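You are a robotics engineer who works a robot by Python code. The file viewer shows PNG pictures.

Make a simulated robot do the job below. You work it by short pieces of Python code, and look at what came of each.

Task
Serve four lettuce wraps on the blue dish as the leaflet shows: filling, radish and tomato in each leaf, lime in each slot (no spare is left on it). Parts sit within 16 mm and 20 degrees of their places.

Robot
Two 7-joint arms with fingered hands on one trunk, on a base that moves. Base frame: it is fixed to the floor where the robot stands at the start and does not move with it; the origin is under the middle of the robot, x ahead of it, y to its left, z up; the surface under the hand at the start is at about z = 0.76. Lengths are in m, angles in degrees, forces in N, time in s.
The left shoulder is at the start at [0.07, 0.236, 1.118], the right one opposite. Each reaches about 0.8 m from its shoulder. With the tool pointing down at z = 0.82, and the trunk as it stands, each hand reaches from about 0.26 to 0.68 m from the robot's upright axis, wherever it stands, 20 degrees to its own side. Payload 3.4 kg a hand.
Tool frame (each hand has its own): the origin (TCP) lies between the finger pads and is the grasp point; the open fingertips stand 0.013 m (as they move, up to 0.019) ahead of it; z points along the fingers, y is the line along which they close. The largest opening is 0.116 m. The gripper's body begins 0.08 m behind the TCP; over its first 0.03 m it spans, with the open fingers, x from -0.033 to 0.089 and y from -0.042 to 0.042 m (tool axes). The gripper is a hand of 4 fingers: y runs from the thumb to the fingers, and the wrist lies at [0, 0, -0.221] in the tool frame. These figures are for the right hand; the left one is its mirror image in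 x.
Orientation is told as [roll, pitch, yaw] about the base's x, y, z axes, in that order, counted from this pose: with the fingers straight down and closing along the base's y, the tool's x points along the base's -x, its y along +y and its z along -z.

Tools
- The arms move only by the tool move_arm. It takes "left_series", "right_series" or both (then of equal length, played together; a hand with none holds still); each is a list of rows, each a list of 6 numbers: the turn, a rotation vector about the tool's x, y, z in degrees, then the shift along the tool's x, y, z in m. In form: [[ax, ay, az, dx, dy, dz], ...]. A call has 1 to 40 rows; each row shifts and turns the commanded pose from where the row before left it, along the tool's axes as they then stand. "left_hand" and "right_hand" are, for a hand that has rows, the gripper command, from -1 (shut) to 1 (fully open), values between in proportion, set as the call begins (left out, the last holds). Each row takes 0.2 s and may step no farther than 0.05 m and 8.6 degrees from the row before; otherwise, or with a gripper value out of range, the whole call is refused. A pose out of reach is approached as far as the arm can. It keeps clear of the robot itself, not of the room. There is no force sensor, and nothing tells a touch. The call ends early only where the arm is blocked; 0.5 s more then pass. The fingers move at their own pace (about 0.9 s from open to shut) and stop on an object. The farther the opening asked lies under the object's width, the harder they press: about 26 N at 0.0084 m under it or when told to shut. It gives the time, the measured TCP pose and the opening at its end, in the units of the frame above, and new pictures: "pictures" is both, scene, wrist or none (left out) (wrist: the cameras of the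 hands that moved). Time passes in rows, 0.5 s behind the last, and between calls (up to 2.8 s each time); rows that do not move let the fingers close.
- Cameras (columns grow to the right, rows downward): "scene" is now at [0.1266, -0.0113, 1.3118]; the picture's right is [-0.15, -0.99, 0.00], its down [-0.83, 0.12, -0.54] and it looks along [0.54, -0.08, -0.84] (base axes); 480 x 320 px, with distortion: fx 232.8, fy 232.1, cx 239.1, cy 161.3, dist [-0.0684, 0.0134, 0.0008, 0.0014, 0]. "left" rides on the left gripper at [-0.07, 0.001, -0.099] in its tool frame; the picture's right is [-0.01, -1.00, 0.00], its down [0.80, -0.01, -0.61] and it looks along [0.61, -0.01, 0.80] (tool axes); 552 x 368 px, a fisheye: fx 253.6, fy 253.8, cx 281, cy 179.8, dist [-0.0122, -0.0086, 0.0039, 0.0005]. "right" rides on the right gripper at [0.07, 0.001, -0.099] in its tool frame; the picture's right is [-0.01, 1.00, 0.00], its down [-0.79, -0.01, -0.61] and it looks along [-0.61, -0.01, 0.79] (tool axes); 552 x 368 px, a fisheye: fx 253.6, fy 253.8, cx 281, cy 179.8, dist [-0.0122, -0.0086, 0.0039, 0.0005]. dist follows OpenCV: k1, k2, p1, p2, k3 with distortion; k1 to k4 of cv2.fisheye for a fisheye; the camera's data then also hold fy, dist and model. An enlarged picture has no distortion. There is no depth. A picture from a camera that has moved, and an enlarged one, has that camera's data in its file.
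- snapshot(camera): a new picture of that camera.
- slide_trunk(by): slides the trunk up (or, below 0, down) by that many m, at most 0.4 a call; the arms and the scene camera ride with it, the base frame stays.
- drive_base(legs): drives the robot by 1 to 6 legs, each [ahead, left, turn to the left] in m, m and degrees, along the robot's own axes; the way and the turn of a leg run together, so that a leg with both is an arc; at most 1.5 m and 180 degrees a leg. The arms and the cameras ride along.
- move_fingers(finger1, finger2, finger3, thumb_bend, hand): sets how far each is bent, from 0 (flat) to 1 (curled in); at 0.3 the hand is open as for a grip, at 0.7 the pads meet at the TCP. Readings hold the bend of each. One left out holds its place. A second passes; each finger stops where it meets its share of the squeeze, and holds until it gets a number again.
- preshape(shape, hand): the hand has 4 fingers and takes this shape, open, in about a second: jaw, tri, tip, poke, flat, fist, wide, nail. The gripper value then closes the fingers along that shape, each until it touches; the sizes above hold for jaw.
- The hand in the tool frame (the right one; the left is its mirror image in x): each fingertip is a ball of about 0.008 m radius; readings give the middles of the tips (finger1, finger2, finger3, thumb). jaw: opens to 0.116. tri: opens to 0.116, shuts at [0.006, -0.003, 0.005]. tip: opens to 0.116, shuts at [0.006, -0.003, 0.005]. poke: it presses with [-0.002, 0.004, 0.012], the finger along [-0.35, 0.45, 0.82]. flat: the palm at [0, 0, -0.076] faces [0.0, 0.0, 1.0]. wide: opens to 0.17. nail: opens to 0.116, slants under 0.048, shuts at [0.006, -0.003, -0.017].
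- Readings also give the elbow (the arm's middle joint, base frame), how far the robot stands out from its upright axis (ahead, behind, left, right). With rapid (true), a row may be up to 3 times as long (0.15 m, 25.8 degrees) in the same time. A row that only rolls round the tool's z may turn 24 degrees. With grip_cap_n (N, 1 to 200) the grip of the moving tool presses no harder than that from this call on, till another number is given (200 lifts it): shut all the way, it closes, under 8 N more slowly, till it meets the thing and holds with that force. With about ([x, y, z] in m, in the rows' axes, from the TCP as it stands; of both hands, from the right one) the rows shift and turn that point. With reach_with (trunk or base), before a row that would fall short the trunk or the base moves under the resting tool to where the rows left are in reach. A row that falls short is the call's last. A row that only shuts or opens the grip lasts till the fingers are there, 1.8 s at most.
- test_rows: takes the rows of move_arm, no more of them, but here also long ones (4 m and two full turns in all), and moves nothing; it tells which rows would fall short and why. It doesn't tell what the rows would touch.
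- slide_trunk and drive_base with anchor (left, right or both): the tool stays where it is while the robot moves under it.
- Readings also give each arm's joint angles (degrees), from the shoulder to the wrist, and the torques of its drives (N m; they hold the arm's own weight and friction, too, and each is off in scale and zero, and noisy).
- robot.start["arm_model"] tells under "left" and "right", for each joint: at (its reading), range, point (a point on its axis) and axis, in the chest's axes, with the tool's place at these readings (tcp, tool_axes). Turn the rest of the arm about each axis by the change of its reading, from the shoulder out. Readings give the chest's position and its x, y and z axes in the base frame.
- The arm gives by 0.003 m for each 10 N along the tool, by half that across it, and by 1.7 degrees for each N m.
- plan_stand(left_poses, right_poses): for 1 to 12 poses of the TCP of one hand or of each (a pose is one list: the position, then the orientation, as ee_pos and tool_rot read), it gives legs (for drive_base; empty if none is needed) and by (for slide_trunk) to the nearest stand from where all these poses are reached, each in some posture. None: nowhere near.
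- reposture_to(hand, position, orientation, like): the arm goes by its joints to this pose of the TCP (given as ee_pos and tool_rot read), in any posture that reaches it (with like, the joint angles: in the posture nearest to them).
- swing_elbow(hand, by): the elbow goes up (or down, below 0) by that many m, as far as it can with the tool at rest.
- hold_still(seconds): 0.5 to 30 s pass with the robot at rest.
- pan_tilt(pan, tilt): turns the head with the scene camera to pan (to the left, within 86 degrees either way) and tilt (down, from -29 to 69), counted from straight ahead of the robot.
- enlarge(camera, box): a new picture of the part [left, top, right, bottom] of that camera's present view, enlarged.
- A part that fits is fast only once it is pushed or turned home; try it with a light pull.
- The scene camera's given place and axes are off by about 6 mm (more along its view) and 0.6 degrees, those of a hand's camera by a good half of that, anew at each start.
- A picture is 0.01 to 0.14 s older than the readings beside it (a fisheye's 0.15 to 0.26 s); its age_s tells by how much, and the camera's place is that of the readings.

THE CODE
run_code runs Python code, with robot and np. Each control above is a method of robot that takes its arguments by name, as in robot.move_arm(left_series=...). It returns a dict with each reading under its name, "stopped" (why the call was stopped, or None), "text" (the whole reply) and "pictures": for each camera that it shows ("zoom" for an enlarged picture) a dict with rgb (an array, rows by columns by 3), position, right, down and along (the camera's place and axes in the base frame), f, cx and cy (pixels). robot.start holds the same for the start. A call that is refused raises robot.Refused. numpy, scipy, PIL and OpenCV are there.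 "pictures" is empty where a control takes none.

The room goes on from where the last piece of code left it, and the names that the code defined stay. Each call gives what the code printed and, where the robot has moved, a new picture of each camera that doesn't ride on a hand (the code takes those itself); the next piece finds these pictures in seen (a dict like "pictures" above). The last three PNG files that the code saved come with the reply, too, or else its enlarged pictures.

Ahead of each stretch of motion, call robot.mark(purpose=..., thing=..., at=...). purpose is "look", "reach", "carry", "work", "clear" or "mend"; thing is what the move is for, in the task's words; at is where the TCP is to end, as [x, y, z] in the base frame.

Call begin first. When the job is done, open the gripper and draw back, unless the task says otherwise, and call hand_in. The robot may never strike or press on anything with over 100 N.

Request:
begin()

```text
The code runs in /workdir/runs/start0.
time_s: 0.0
left_ee_pos: [0.5335, 0.1487, 1.0027]
left_tool_rot: [0.0, 0.0, 0.0]
left_finger_gap: 0.1159
left_shape: jaw
left_bend: [0.3, 0.3, 0.3, 0.3]
left_fingertips: [[-0.0189, 0.0655, 0.0047], [0.0195, 0.0659, 0.0056], [0.0194, -0.0657, 0.0049], [-0.0194, -0.0658, 0.0054]]
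left_joint angles: [88.8, 29.2, -68.7, 79.5, -95.1, 110.0, -40.8]
left_joint torques: [9.64, -0.95, 7.09, 1.91, -0.14, 0.09, -0.08]
left_elbow: [0.3229, 0.3475, 1.123]
right_ee_pos: [0.4312, -0.1985, 1.0776]
right_tool_rot: [0.0, 0.2, 0.1]
right_finger_gap: 0.1161
right_shape: jaw
right_bend: [0.3, 0.3, 0.3, 0.3]
right_fingertips: [[0.0195, 0.0663, 0.0048], [-0.0183, 0.0659, 0.0045], [-0.0192, -0.0655, 0.0061], [0.0187, -0.0652, 0.0054]]
right_joint angles: [100.4, 47.7, -69.6, 103.5, -75.6, 115.2, 150.3]
right_joint torques: [11.4, -0.61, 5.84, -0.64, 0.06, 0.03, 0.05]
right_elbow: [0.2691, -0.4216, 1.1633]
trunk travel left (down, up): [-0.625, 0.315]
robot x, y, heading: [0.0006, -0.0026, -0.1]
stands out: [0.629, 0.263, 0.421, 0.493]
chest position: [0.0034, 0.0002, 1.1181]
chest axes: [[1.0, 0.0, -0.0031], [0.0, 1.0, 0.0003], [0.0031, -0.0003, 1.0]]
head pan, tilt: [-8.5, 56.9]
at 0 s; pictures: scene
```

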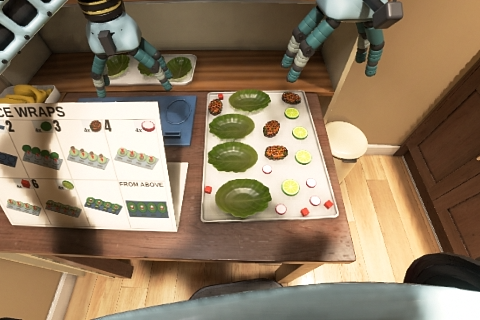

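```python
from PIL import Image
import cv2
print(robot.start.keys())
s=robot.start['pictures']
print(s.keys())
def save(p,name,scale=1):
    im=Image.fromarray(np.asarray(p['rgb']).astype(np.uint8))
    if scale!=1: im=im.resize((im.width*scale,im.height*scale),Image.LANCZOS)
    im.save(name); return im.size
for k,v in s['scene'].items():
    if k!='rgb': print(k,v)
r=robot.enlarge(camera='scene',box=[0,95,190,235]); print(r['text']); print(save(r['pictures']['zoom'],'a.png'))
r=robot.enlarge(camera='scene',box=[190,85,350,230]); print(save(r['pictures']['zoom'],'b.png'))
r=robot.enlarge(camera='scene',box=[60,40,210,160]); print(save(r['pictures']['zoom'],'c.png'))
```

```text
dict_keys(['stopped', 'text', 'time_s', 'left_ee_pos', 'left_tool_rot', 'left_finger_gap', 'left_shape', 'left_bend', 'left_fingertips', 'left_joint angles', 'left_joint torques', 'left_elbow', 'right_ee_pos', 'right_tool_rot', 'right_finger_gap', 'right_shape', 'right_bend', 'right_fingertips', 'right_joint angles', 'right_joint torques', 'right_elbow', 'trunk travel left (down, up)', 'robot x, y, heading', 'stands out', 'chest position', 'chest axes', 'head pan, tilt', 'pictures', 'arm_model'])
dict_keys(['scene', 'right', 'left'])
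position [ 0.1266 -0.0113  1.3118]
right [-1.486e-01 -9.889e-01  2.000e-04]
down [-0.8303  0.1247 -0.5431]
along [ 0.5371 -0.0808 -0.8396]
f 232.8
cx 239.1
cy 161.3
fy 232.1
dist [-0.0684  0.0134  0.0008  0.0014  0.    ]
model radial
age_s 0.013
2.12 times; it has an f, cx and cy of its own
(480, 320)
(480, 320)
(480, 320)
at 0 s; pictures: a.png, b.png, c.png
```

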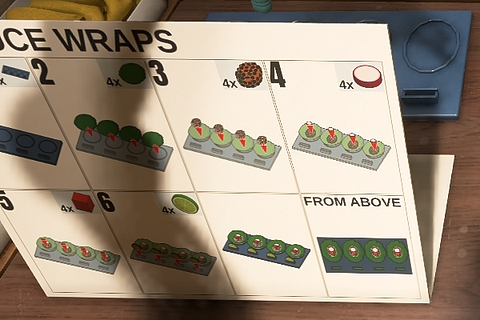

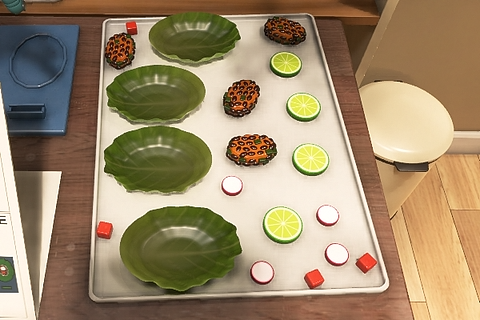

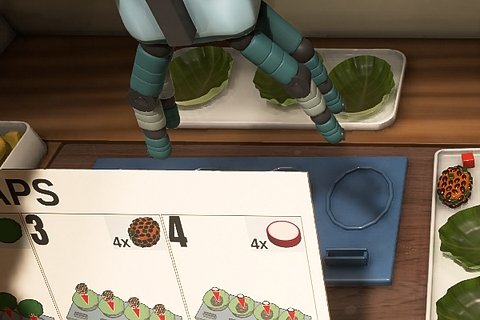

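```python
def zoom(cam,box):
    return robot.enlarge(camera=cam,box=box)['pictures']['zoom']
def mosaic(ps,name,cols=2,scale=1):
    ims=[Image.fromarray(np.asarray(p['rgb'] if isinstance(p,dict) else p).astype(np.uint8)) for p in ps]
    w=max(i.width for i in ims);h=max(i.height for i in ims)
    rows=(len(ims)+cols-1)//cols
    M=Image.new('RGB',(w*cols,h*rows))
    for k,i in enumerate(ims): M.paste(i,((k%cols)*w,(k//cols)*h))
    if scale!=1: M=M.resize((int(M.width*scale),int(M.height*scale)),Image.LANCZOS)
    M.save(name)
mosaic([zoom('scene',b) for b in ([0,115,80,172],[55,118,135,172],[100,118,180,172],[0,170,80,225])],'a.png',scale=1.5)
mosaic([zoom('scene',b) for b in ([35,175,95,225],[75,180,130,225],[118,180,178,225],[125,195,172,222])],'b.png',scale=1.5)
mosaic([s['left'],s['right']],'c.png',scale=1.5)
```

```text
at 0 s; pictures: a.png, b.png, c.png
```

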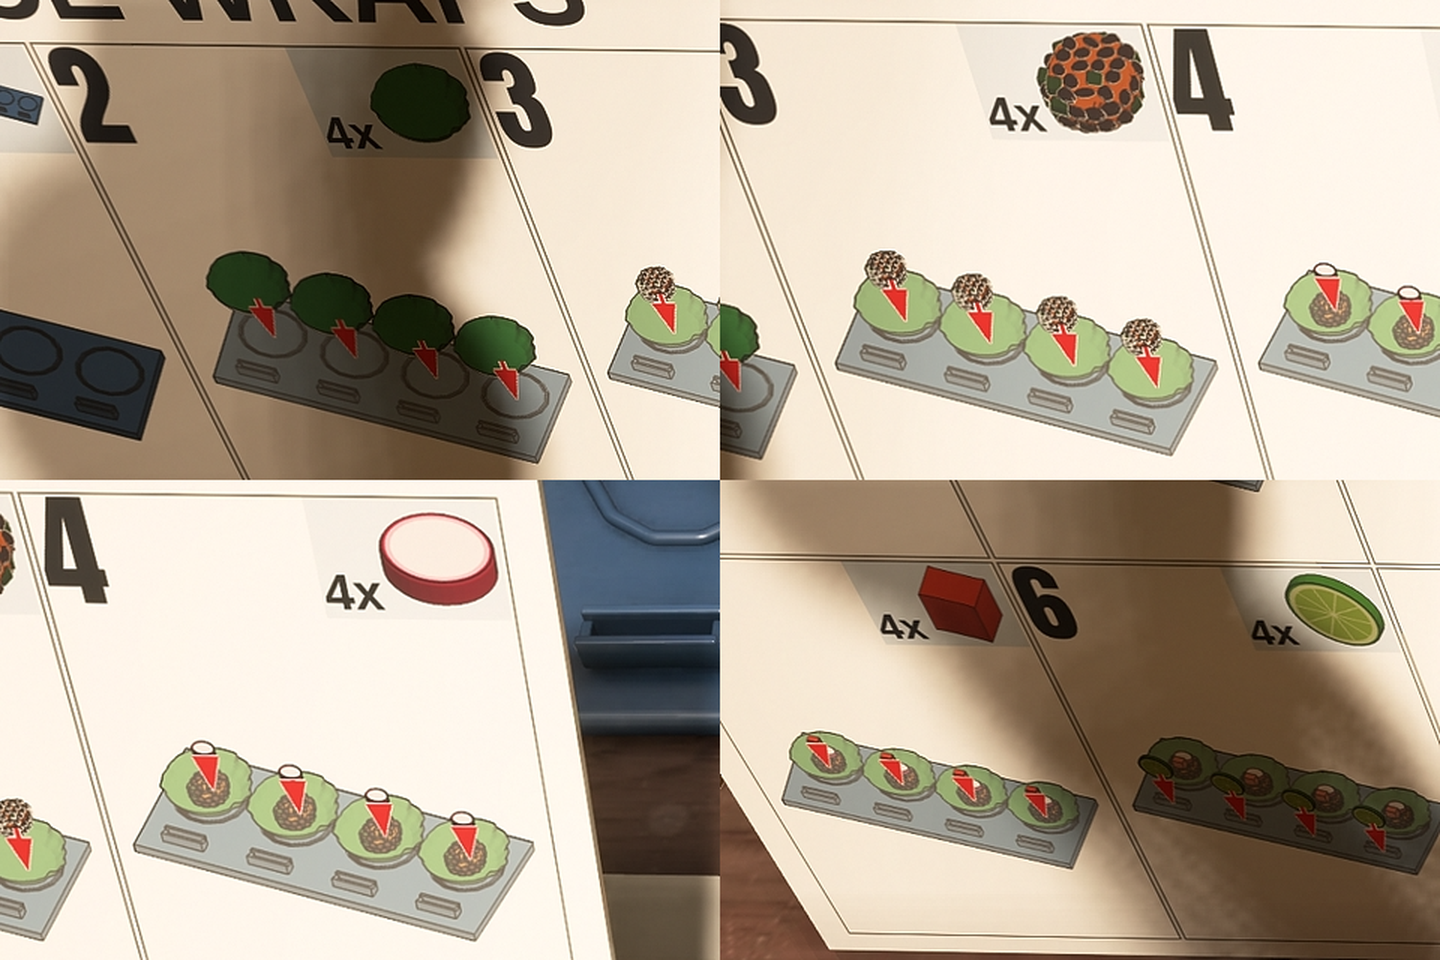

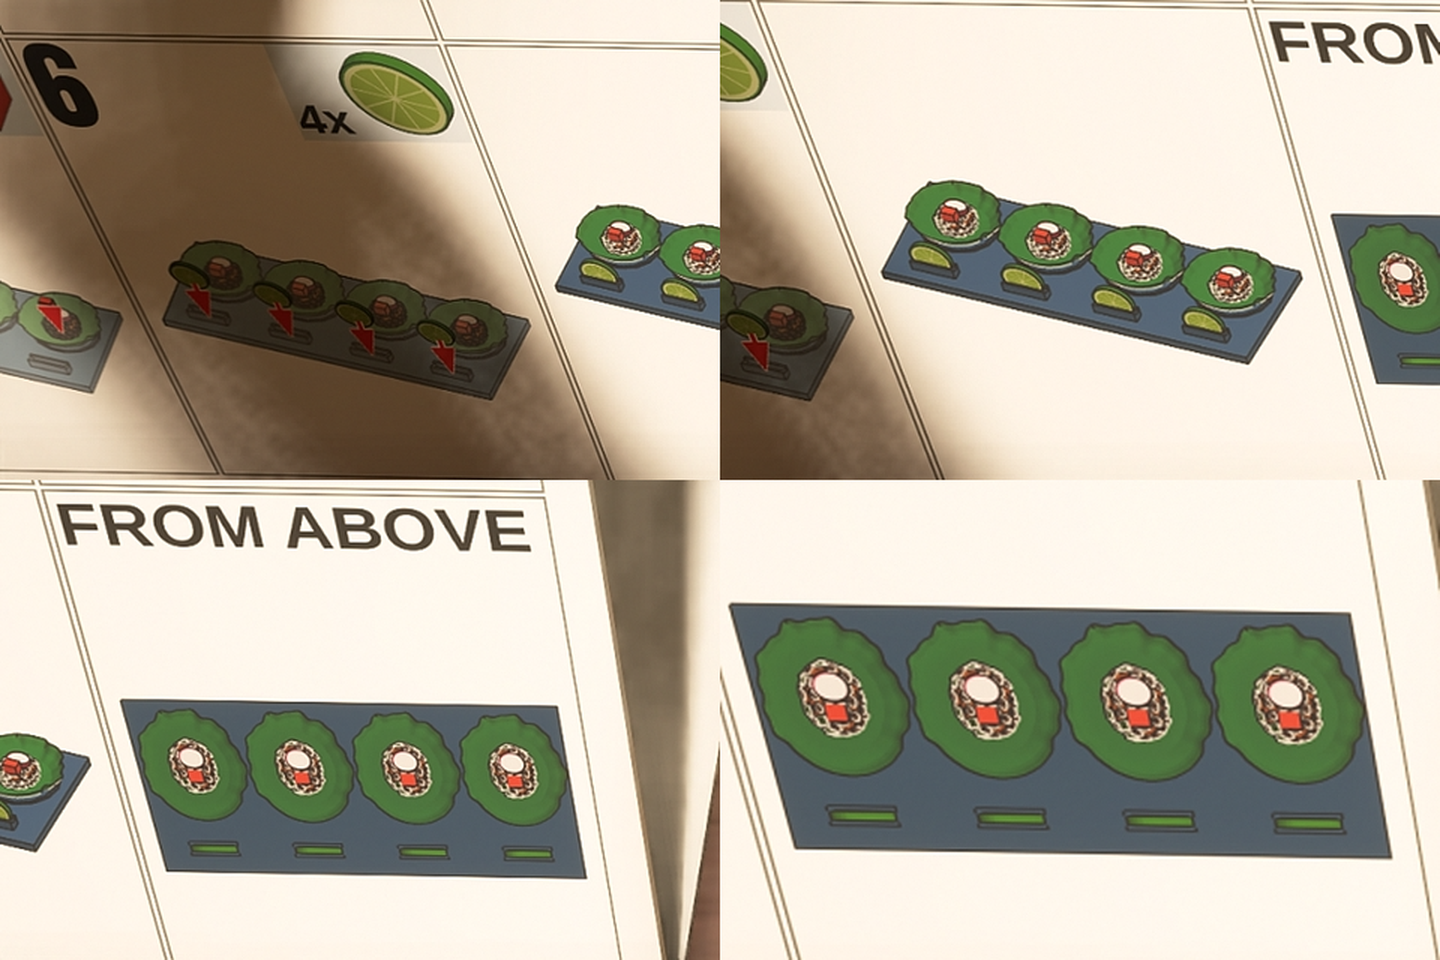

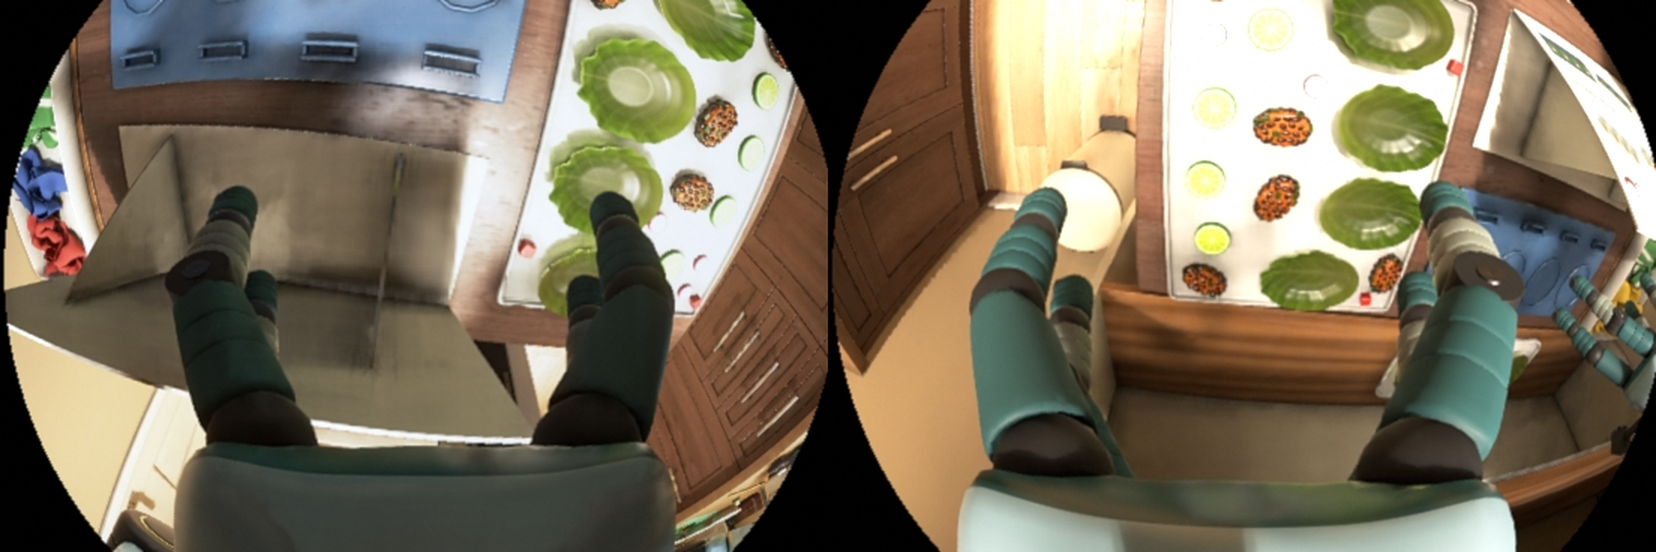

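```python
from scipy.spatial.transform import Rotation as Rot
from scipy.optimize import least_squares
def camR(p): 
    M=np.array([p['right'],p['down'],p['along']],float).T
    U,_,Vt=np.linalg.svd(M); return U@Vt
def Kof(p): return np.array([[p['f'],0,p['cx']],[0,p.get('fy',p['f']),p['cy']],[0,0,1.]])
def ray(p,uv):
    uv=np.array(uv,float).reshape(-1,1,2); K=Kof(p)
    m=p.get('model'); 
    if m is None or p.get('dist') is None:
        n=(uv.reshape(-1,2)-K[:2,2])/[K[0,0],K[1,1]]
    elif 'fish' in m: n=cv2.fisheye.undistortPoints(uv,K,np.array(p['dist'],float)).reshape(-1,2)
    else: n=cv2.undistortPoints(uv,K,np.array(p['dist'],float)).reshape(-1,2)
    d=np.c_[n,np.ones(len(n))]@camR(p).T
    return d/np.linalg.norm(d,axis=1,keepdims=True)
def onz(p,uv,z):
    d=ray(p,uv); o=np.array(p['position'],float)
    X=o+d*((z-o[2])/d[:,2])[:,None]
    return X[0] if np.ndim(uv)==1 else X
def proj(p,X):
    X0=np.array(X,float); X=X0.reshape(-1,3); c=(X-np.array(p['position']))@camR(p); K=Kof(p); m=p.get('model')
    if m is None or p.get('dist') is None: uv=c[:,:2]/c[:,2:]*[K[0,0],K[1,1]]+K[:2,2]
    elif 'fish' in m:
        r=np.linalg.norm(c[:,:2],axis=1); th=np.arctan2(r,c[:,2]); k=p['dist']
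        td=th*(1+k[0]*th**2+k[1]*th**4+k[2]*th**6+k[3]*th**8)
        uv=c[:,:2]/np.maximum(r,1e-9)[:,None]*td[:,None]*[K[0,0],K[1,1]]+K[:2,2]
    else: uv=cv2.projectPoints(c.reshape(-1,1,3),np.zeros(3),np.zeros(3),K,np.array(p['dist'],float))[0].reshape(-1,2)
    return uv[0] if X0.ndim==1 else uv
def tri(obs):
    A=np.zeros((3,3));b=np.zeros(3)
    for p,uv in obs:
        d=ray(p,uv)[0];M=np.eye(3)-np.outer(d,d);A+=M;b+=M@np.array(p['position'])
    X=np.linalg.solve(A,b)
    return X,[np.round(proj(p,X)-uv,1) for p,uv in obs]
np.set_printoptions(precision=4,suppress=True,linewidth=150)
for c in ('left','right'):
    print({k:v for k,v in s[c].items() if k!='rgb'})
z=zoom('scene',[190,85,350,230]); print({k:v for k,v in z.items() if k!='rgb'})
def ortho(p,x0,x1,y0,y1,z,res=0.0005):
    xs=np.arange(x1,x0,-res); ys=np.arange(y1,y0,-res)
    Xg,Yg=np.meshgrid(xs,ys,indexing='ij')
    P=np.c_[Xg.ravel(),Yg.ravel(),np.full(Xg.size,z)]
    uv=proj(p,P).astype(np.float32)
    uv[((P-np.array(p['position']))@camR(p))[:,2]<0.01]=-10
    return cv2.remap(np.asarray(p['rgb']).astype(np.uint8),uv[:,0].reshape(Xg.shape),uv[:,1].reshape(Xg.shape),cv2.INTER_CUBIC)
def grid(im,x1,y1,res,step=0.05):
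    im=im.copy();h,w=im.shape[:2]
    for x in np.arange(np.floor(x1/step)*step,x1-h*res,-step):
        v=int(round((x1-x)/res)); cv2.line(im,(0,v),(w,v),(0,255,255),1); cv2.putText(im,'%.2f'%x,(2,v-2),0,0.4,(255,0,255),1)
    for y in np.arange(np.floor(y1/step)*step,y1-w*res,-step):
        u=int(round((y1-y)/res)); cv2.line(im,(u,0),(u,h),(0,255,255),1); cv2.putText(im,'%.2f'%y,(u+2,12),0,0.4,(255,0,255),1)
    return im
for c,n in zip(('scene','left','right'),'abc'):
    Image.fromarray(grid(ortho(s[c],0.2,0.85,-0.45,0.55,0.76,0.001),0.85,0.55,0.001,0.1)).save(n+'.png')
```

```text
{'position': array([0.6043, 0.1495, 1.1015]), 'right': array([ 0.0111, -1.    , -0.001 ]), 'down': array([-0.7942, -0.0094,  0.6076]), 'along': array([-0.6075, -0.0059, -0.7943]), 'f': 253.6, 'cx': 281.0, 'cy': 179.8, 'fy': 253.8, 'dist': array([-0.0122, -0.0086,  0.0039,  0.0005]), 'model': 'fisheye', 'age_s': 0.209}
{'position': array([ 0.362 , -0.1996,  1.176 ]), 'right': array([0.0092, 1.    , 0.0008]), 'down': array([ 0.7958, -0.0078,  0.6054]), 'along': array([ 0.6054, -0.0049, -0.7959]), 'f': 253.6, 'cx': 281.0, 'cy': 179.8, 'fy': 253.8, 'dist': array([-0.0122, -0.0086,  0.0039,  0.0005]), 'model': 'fisheye', 'age_s': 0.215}
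{'position': array([ 0.1266, -0.0113,  1.3118]), 'right': array([-0.1486, -0.9889,  0.0002]), 'down': array([-0.8303,  0.1247, -0.5431]), 'along': array([ 0.5371, -0.0808, -0.8396]), 'f': 501.8, 'cx': 171.5, 'cy': 168.6, 'age_s': 0.013}
at 0 s; pictures: a.png, b.png, c.png
```

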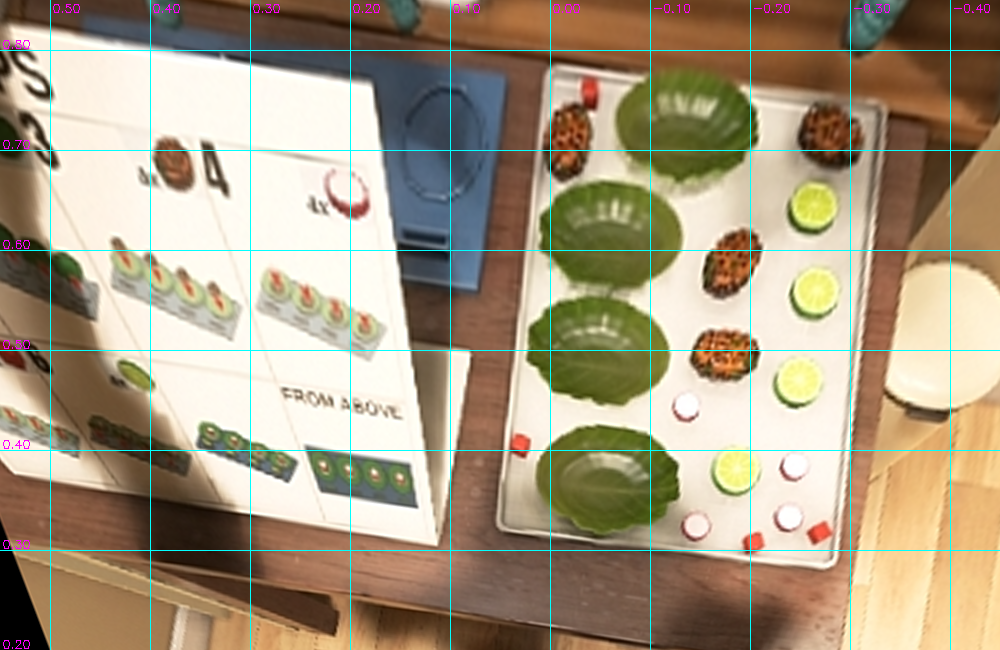

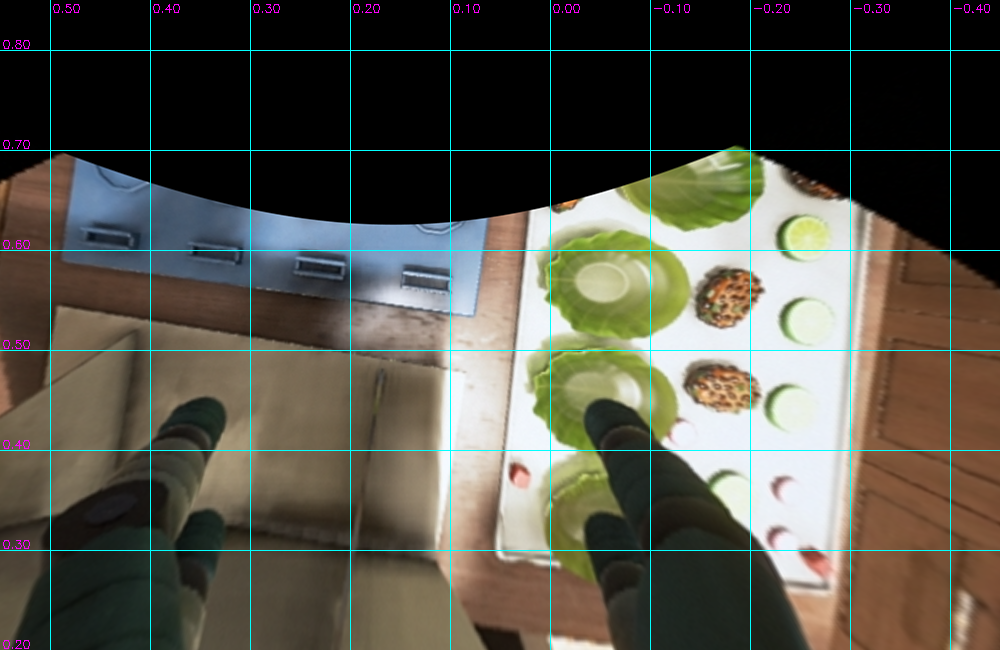

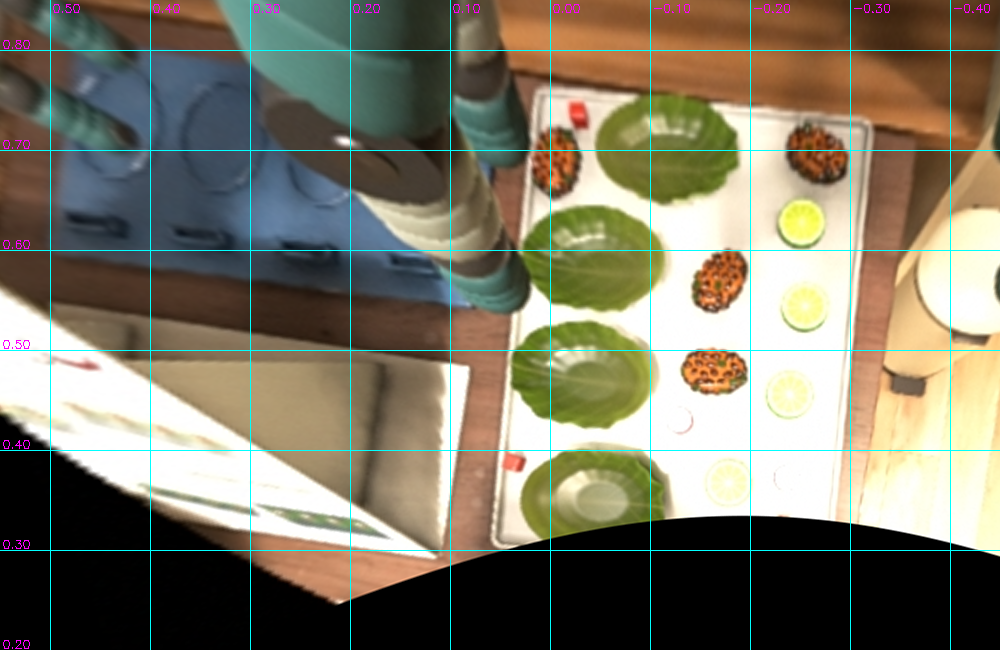

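```python
import json
am=robot.start['arm_model']
print(json.dumps(am,default=lambda o:np.asarray(o).tolist())[:4000])
def tiles(cam,x0,y0,x1,y1,w,h,ov=8):
    out=[]
    for y in np.arange(y0,y1-ov,h-ov):
        for x in np.arange(x0,x1-ov,w-ov):
            W,H=(480,320) if cam=='scene' else (552,368)
            xx=min(x,W-w); yy=min(y,H-h)
            out.append(zoom(cam,[int(xx),int(yy),int(xx+w),int(yy+h)]))
    return out
def ortho_multi(ps,x0,x1,y0,y1,z,res=0.0005):
    xs=np.arange(x1,x0,-res); ys=np.arange(y1,y0,-res)
    Xg,Yg=np.meshgrid(xs,ys,indexing='ij')
    P=np.c_[Xg.ravel(),Yg.ravel(),np.full(Xg.size,z)]
    acc=np.zeros(Xg.shape+(3,));ws=np.zeros(Xg.shape)
    for p in ps:
        uv=proj(p,P).astype(np.float32)
        uv[((P-np.array(p['position']))@camR(p))[:,2]<0.01]=-10
        u=uv[:,0].reshape(Xg.shape);v=uv[:,1].reshape(Xg.shape)
        H,W=p['rgb'].shape[:2]
        w=np.clip(np.minimum(np.minimum(u,W-1-u),np.minimum(v,H-1-v)),0,60)**2
        acc+=cv2.remap(np.asarray(p['rgb']).astype(np.uint8),u,v,cv2.INTER_LINEAR)*w[...,None];ws+=w
    return (acc/np.maximum(ws,1e-6)[...,None]).astype(np.uint8)
S0=tiles('scene',130,80,350,235,90,60)
R0=tiles('right',210,0,540,215,120,80)
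L0=tiles('left',60,0,540,220,120,80)
print(len(S0),len(R0),len(L0),R0[0]['rgb'].shape)
for T,n in ((S0,'a'),(R0,'b'),(L0,'c')):
    Image.fromarray(grid(ortho_multi(T,0.25,0.8,-0.35,0.25,0.775,0.0005),0.8,0.25,0.0005,0.1)).save(n+'.png')
```

```text
{"left": {"at": [88.83, 29.18, -68.74, 79.49, -95.12, 110.05, -40.8], "range": [[-66.0, 170.0], [-23.0, 147.0], [-147.0, 147.0], [2.0, 144.0], [-164.0, 164.0], [-115.0, 115.0], [-172.0, 172.0]], "point": [[0.0665, 0.1695, 0.0002], [0.0665, 0.2364, 0.0002], [0.1381, 0.2764, -0.001], [0.3185, 0.3464, 0.0062], [0.4001, 0.2954, 0.0376], [0.5264, 0.1486, 0.109], [0.5267, 0.1486, 0.054]], "axis": [[0.0, -1.0, 0.0003], [0.0173, 0.0003, 0.9999], [-0.873, -0.4875, 0.0153], [0.1606, -0.3168, -0.9348], [-0.612, 0.7111, -0.3461], [0.7569, 0.6535, 0.004], [-0.0054, 0.0001, 1.0]], "slides": [false, false, false, false, false, false, false], "tcp": [0.5276, 0.1486, -0.1124], "tool_axes": [[-1.0, -0.0001, -0.0054], [-0.0001, 1.0, -0.0001], [0.0054, -0.0001, -1.0]]}, "right": {"at": [100.38, 47.67, -69.59, 103.46, -75.6, 115.21, 150.29], "range": [[-66.0, 170.0], [-23.0, 147.0], [-147.0, 147.0], [2.0, 144.0], [-164.0, 164.0], [-115.0, 115.0], [-172.0, 172.0]], "point": [[0.0665, -0.1688, 0.0004], [0.0665, -0.2357, 0.0004], [0.1208, -0.2964, 0.0105], [0.2652, -0.4198, 0.0476], [0.3312, -0.3599, 0.0958], [0.4232, -0.1977, 0.1841], [0.4235, -0.1977, 0.1291]], "axis": [[0.0, -1.0, 0.0003], [0.1832, -0.0003, -0.9831], [0.662, -0.7393, 0.1236], [-0.4252, -0.2346, 0.8742], [0.4462, 0.786, 0.4279], [-0.8685, 0.4957, -0.0048], [0.0053, -0.0005, -1.0]], "slides": [false, false, false, false, false, false, false], "tcp": [0.4244, -0.1978, -0.0373], "tool_axes": [[-1.0, 0.0, -0.0053], [0.0, 1.0, -0.0005], [0.0053, -0.0005, -1.0]]}}
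9 9 15 (552, 552, 3)
at 0 s; pictures: a.png, b.png, c.png
```

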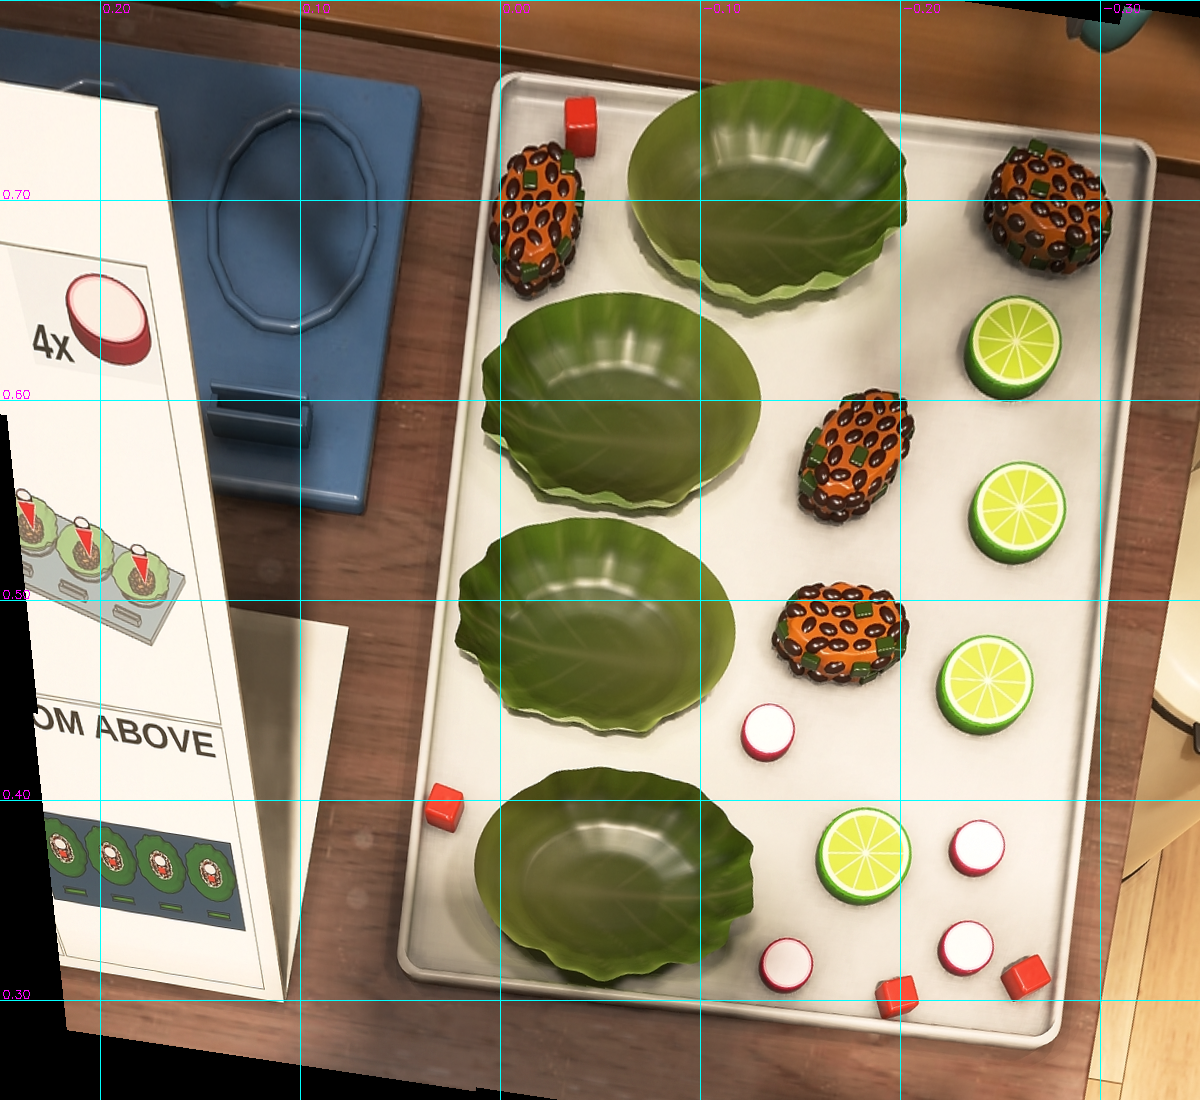

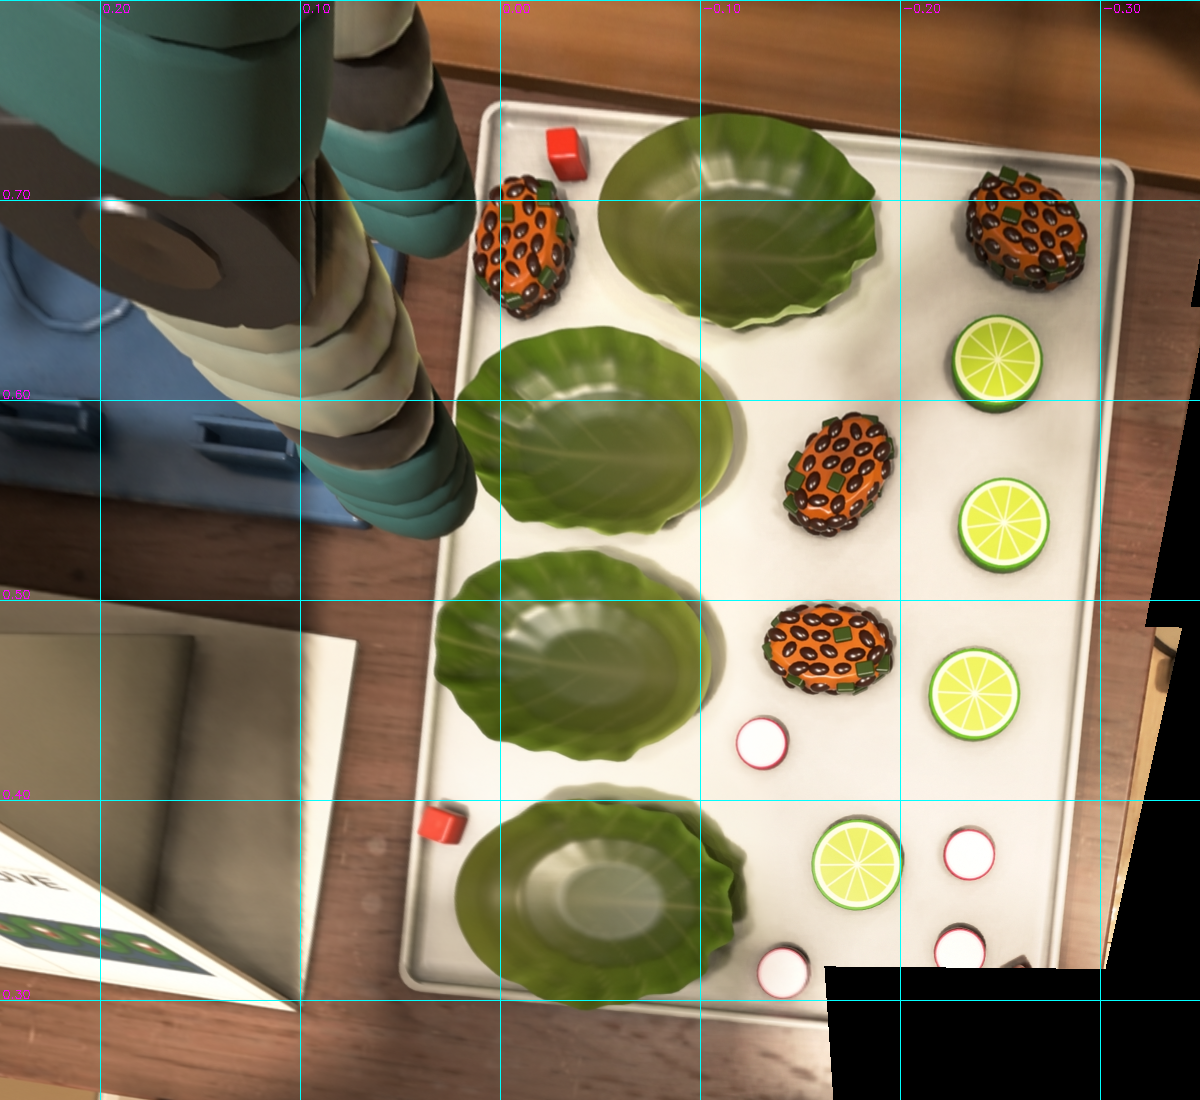

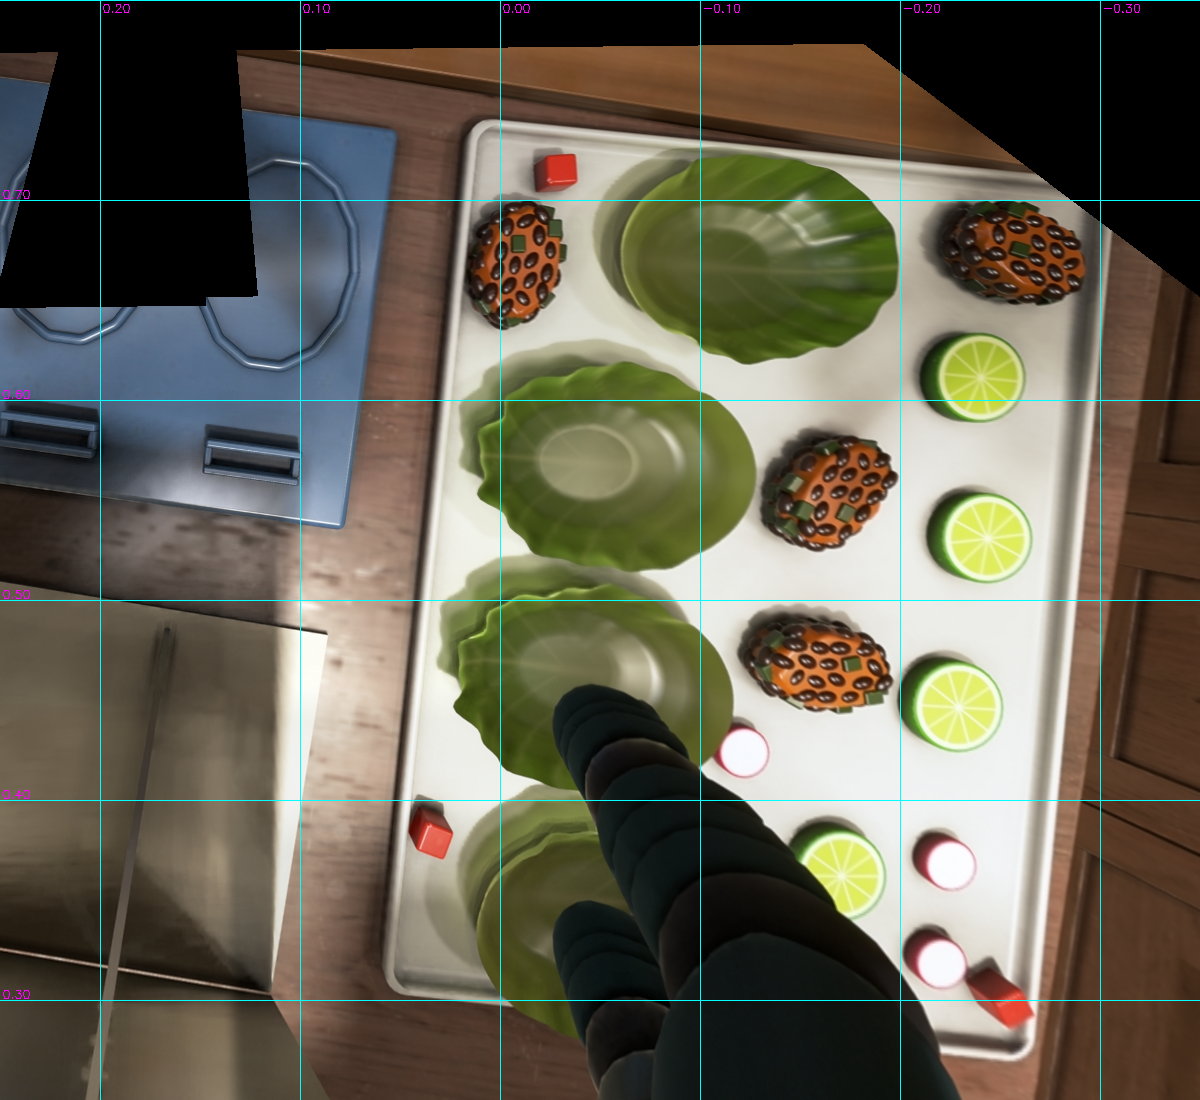

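```python
def o2w(uv,x1=0.8,y1=0.25,z=0.775,res=0.0005): return np.array([x1-uv[1]*res,y1-uv[0]*res,z])
C={'lime1':((1016,342),(997,359),(981,377)),'lime2':((1020,507),(1004,522),(987,538)),'lime3':((987,680),(975,693),(958,707)),'lime4':((865,853),(857,864),(841,876)),
'rad1':((769,729),(762,742),(744,752)),'rad2':((978,845),(969,854),(951,865)),'rad3':((967,946),(960,953),(942,963)),'rad4':((786,963),(783,973),None),
'lb':((348,627),(357,641),(327,633)),'lf':((284,1001),(298,1011),(272,993)),
'g1':((530,180),(507,212),(518,243)),'g2':((1040,188),(1011,214),(1021,249)),'g3':((858,456),(836,482),(845,512)),'g4':((863,610),(843,634),(852,664)),
't1':((581,112),(563,141),(559,171)),'t2':((443,801),(438,827),(433,840))}
cams=[s['scene'],s['right'],s['left']]
names=list(C)
obs=[]
for i,n in enumerate(names):
    for j,uv in enumerate(C[n]):
        if uv is None: continue
        d=o2w(uv)-cams[j]['position']; d/=np.linalg.norm(d); obs.append((i,j,camR(cams[j]).T@d))
def corr(p,c):
    q=dict(p); R=camR(p); q['position']=np.array(p['position'])+R@c[:3]
    R2=R@Rot.from_rotvec(c[3:]).as_matrix(); q['right'],q['down'],q['along']=R2.T; return q
def res_(v):
    cc=v[:18].reshape(3,6);X=v[18:].reshape(-1,3);r=[]
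    qs=[corr(cams[j],cc[j]) for j in range(3)];Rs=[camR(q) for q in qs]
    for i,j,d in obs:
        e=Rs[j].T@(X[i]-qs[j]['position']);e/=np.linalg.norm(e); r+=list((e-d)/0.001)
    for j,k in enumerate((1,0.55,0.55)):
        r+=list(cc[j,:3]/(np.array([.003,.003,.005])*k))+list(cc[j,3:]/(np.radians(0.35)*k))
    r+=list((X[:4,2]-X[:4,2].mean())/0.0003)+list((X[4:8,2]-X[4:8,2].mean())/0.0003)
    return np.array(r)
v0=np.r_[np.zeros(18),np.array([o2w(C[n][1]) for n in names]).ravel()]
sol=least_squares(res_,v0,x_scale=0.01)
cc=sol.x[:18].reshape(3,6);print(sol.cost,cc[:,:3],np.degrees(cc[:,3:]))
for n,X in zip(names,sol.x[18:].reshape(-1,3)): print(n,X)
cov=np.linalg.inv(sol.jac.T@sol.jac);print(np.sqrt(np.diag(cov))[18:24])
CC={'scene':cc[0],'right':cc[1],'left':cc[2]}
```

```text
30.079893177866143 [[-0.0002  0.0073  0.003 ]
 [ 0.0018 -0.0009 -0.0003]
 [ 0.0022 -0.0007 -0.0084]] [[-0.2806 -0.2435 -0.765 ]
 [ 0.142  -0.2145  0.0309]
 [ 0.156  -0.0662 -0.29  ]]
lime1 [ 0.6192 -0.2487  0.7734]
lime2 [ 0.5375 -0.2519  0.7734]
lime3 [ 0.4517 -0.237   0.7735]
lime4 [ 0.3659 -0.1777  0.7735]
rad1 [ 0.4274 -0.1299  0.7723]
rad2 [ 0.371  -0.2341  0.7725]
rad3 [ 0.3211 -0.2295  0.7725]
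rad4 [ 0.3114 -0.1402  0.7724]
lb [0.4825 0.0813 0.7595]
lf [0.2921 0.1106 0.7615]
g1 [ 0.6849 -0.0083  0.7828]
g2 [ 0.682  -0.2541  0.7851]
g3 [ 0.5523 -0.1686  0.7845]
g4 [ 0.4779 -0.1718  0.785 ]
t1 [ 0.7237 -0.0326  0.7766]
t2 [0.3853 0.0306 0.7773]
[0.0019 0.002  0.0026 0.0017 0.002  0.0026]
at 0 s; pictures: none, as the robot has not moved
```

```python
robot.mark(purpose='look',thing='leaflet and blue dish',at=list(map(float,robot.start['right_ee_pos'])))
r=robot.pan_tilt(pan=25,tilt=58)
print(r['text'])
s1=r['pictures']['scene']; save(s1,'a.png',3)
```

```text
time_s: 1.4
left_ee_pos: [0.5338, 0.1489, 1.0026]
left_tool_rot: [0.0, 0.0, 0.0]
left_finger_gap: 0.1159
left_shape: jaw
left_bend: [0.3, 0.3, 0.3, 0.3]
left_fingertips: [[-0.0189, 0.0655, 0.0047], [0.0195, 0.0659, 0.0056], [0.0194, -0.0657, 0.0049], [-0.0194, -0.0658, 0.0054]]
left_joint angles: [88.8, 29.1, -68.8, 79.3, -95.1, 110.1, -40.9]
left_joint torques: [9.48, -0.59, 7.39, 2.1, -0.18, 0.07, -0.13]
left_elbow: [0.3229, 0.3475, 1.123]
right_ee_pos: [0.4314, -0.1982, 1.0774]
right_tool_rot: [0.0, 0.2, 0.1]
right_finger_gap: 0.1161
right_shape: jaw
right_bend: [0.3, 0.3, 0.3, 0.3]
right_fingertips: [[0.0195, 0.0663, 0.0048], [-0.0183, 0.0659, 0.0045], [-0.0192, -0.0655, 0.0061], [0.0187, -0.0652, 0.0054]]
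right_joint angles: [100.4, 47.6, -69.6, 103.4, -75.6, 115.2, 150.3]
right_joint torques: [11.4, -0.87, 5.5, -0.43, 0.14, 0.03, 0.07]
right_elbow: [0.2691, -0.4216, 1.1633]
trunk travel left (down, up): [-0.625, 0.315]
robot x, y, heading: [0.0006, -0.0026, -0.1]
stands out: [0.63, 0.263, 0.421, 0.493]
chest position: [0.0034, 0.0002, 1.1181]
chest axes: [[1.0, 0.0, -0.0032], [0.0, 1.0, 0.0003], [0.0032, -0.0003, 1.0]]
head pan, tilt: [25.1, 57.9]
at 1 s; pictures: scene, a.png
```

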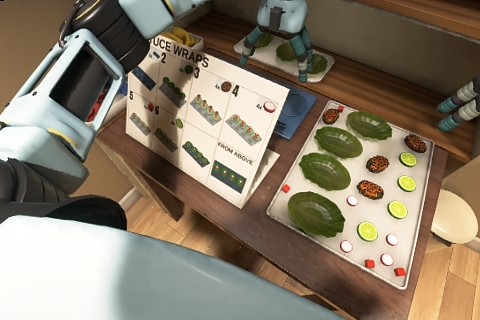

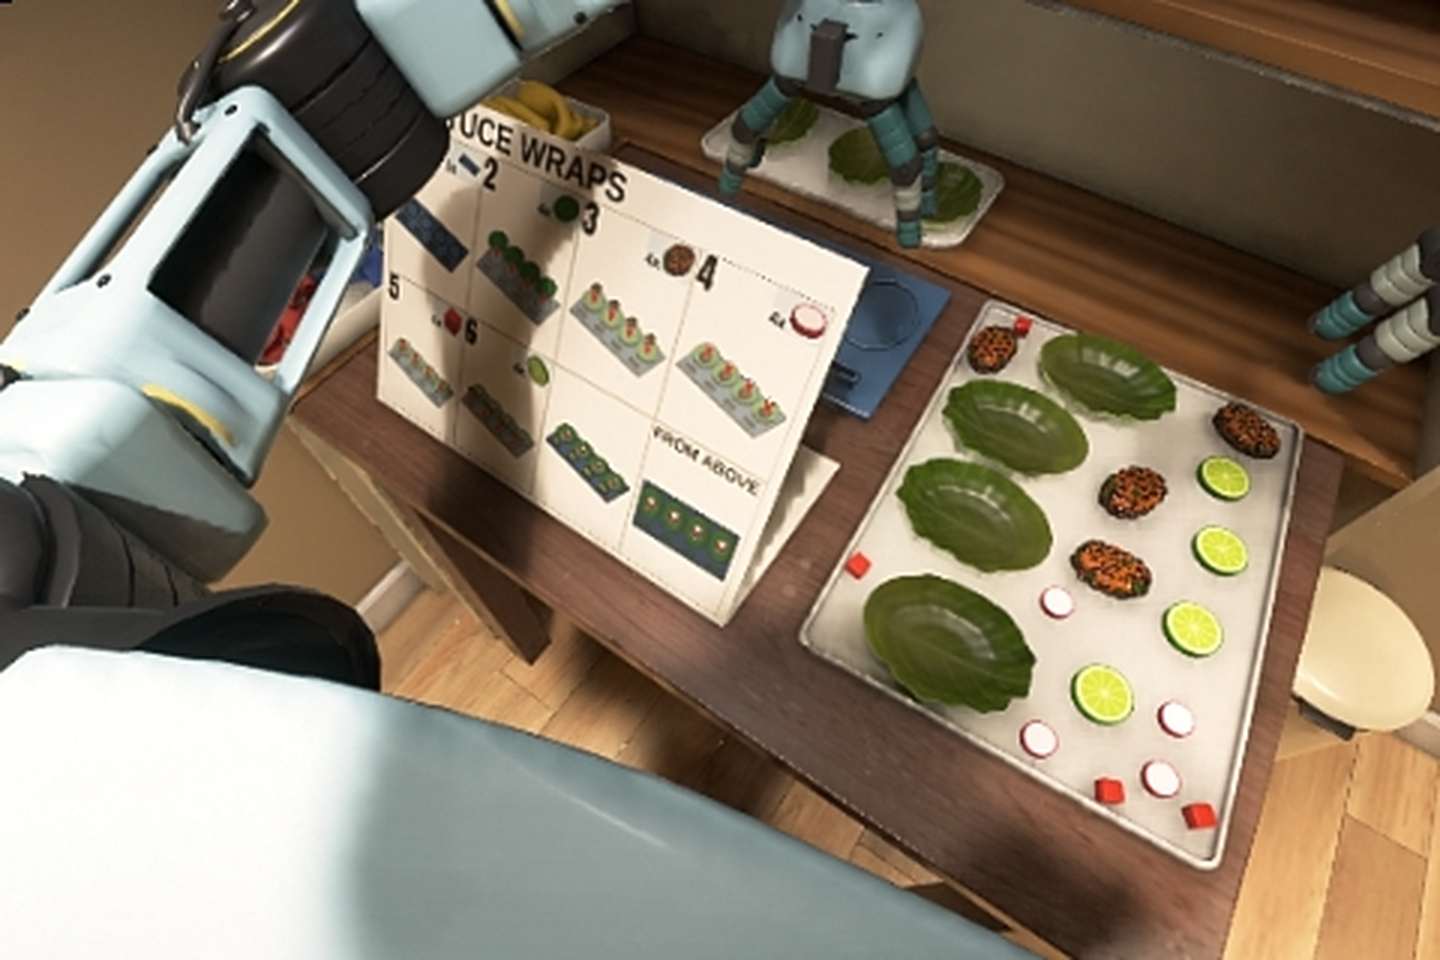

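```python
za=zoom('right',[276,0,552,276]); zb=zoom('right',[276,140,552,368]); zc=zoom('left',[0,100,276,368]); zd=zoom('left',[200,100,476,368])
mosaic([za,zb,zc,zd],'a.png',scale=1.3)
ze=zoom('scene',[110,20,230,140]); zf=zoom('scene',[200,145,265,200])
mosaic([ze,zf],'b.png',scale=1.5)
zg=zoom('right',[60,140,336,368]); zh=zoom('left',[0,0,200,150])
mosaic([zg,zh],'c.png',scale=1.3)
```

```text
at 1 s; pictures: a.png, b.png, c.png
```

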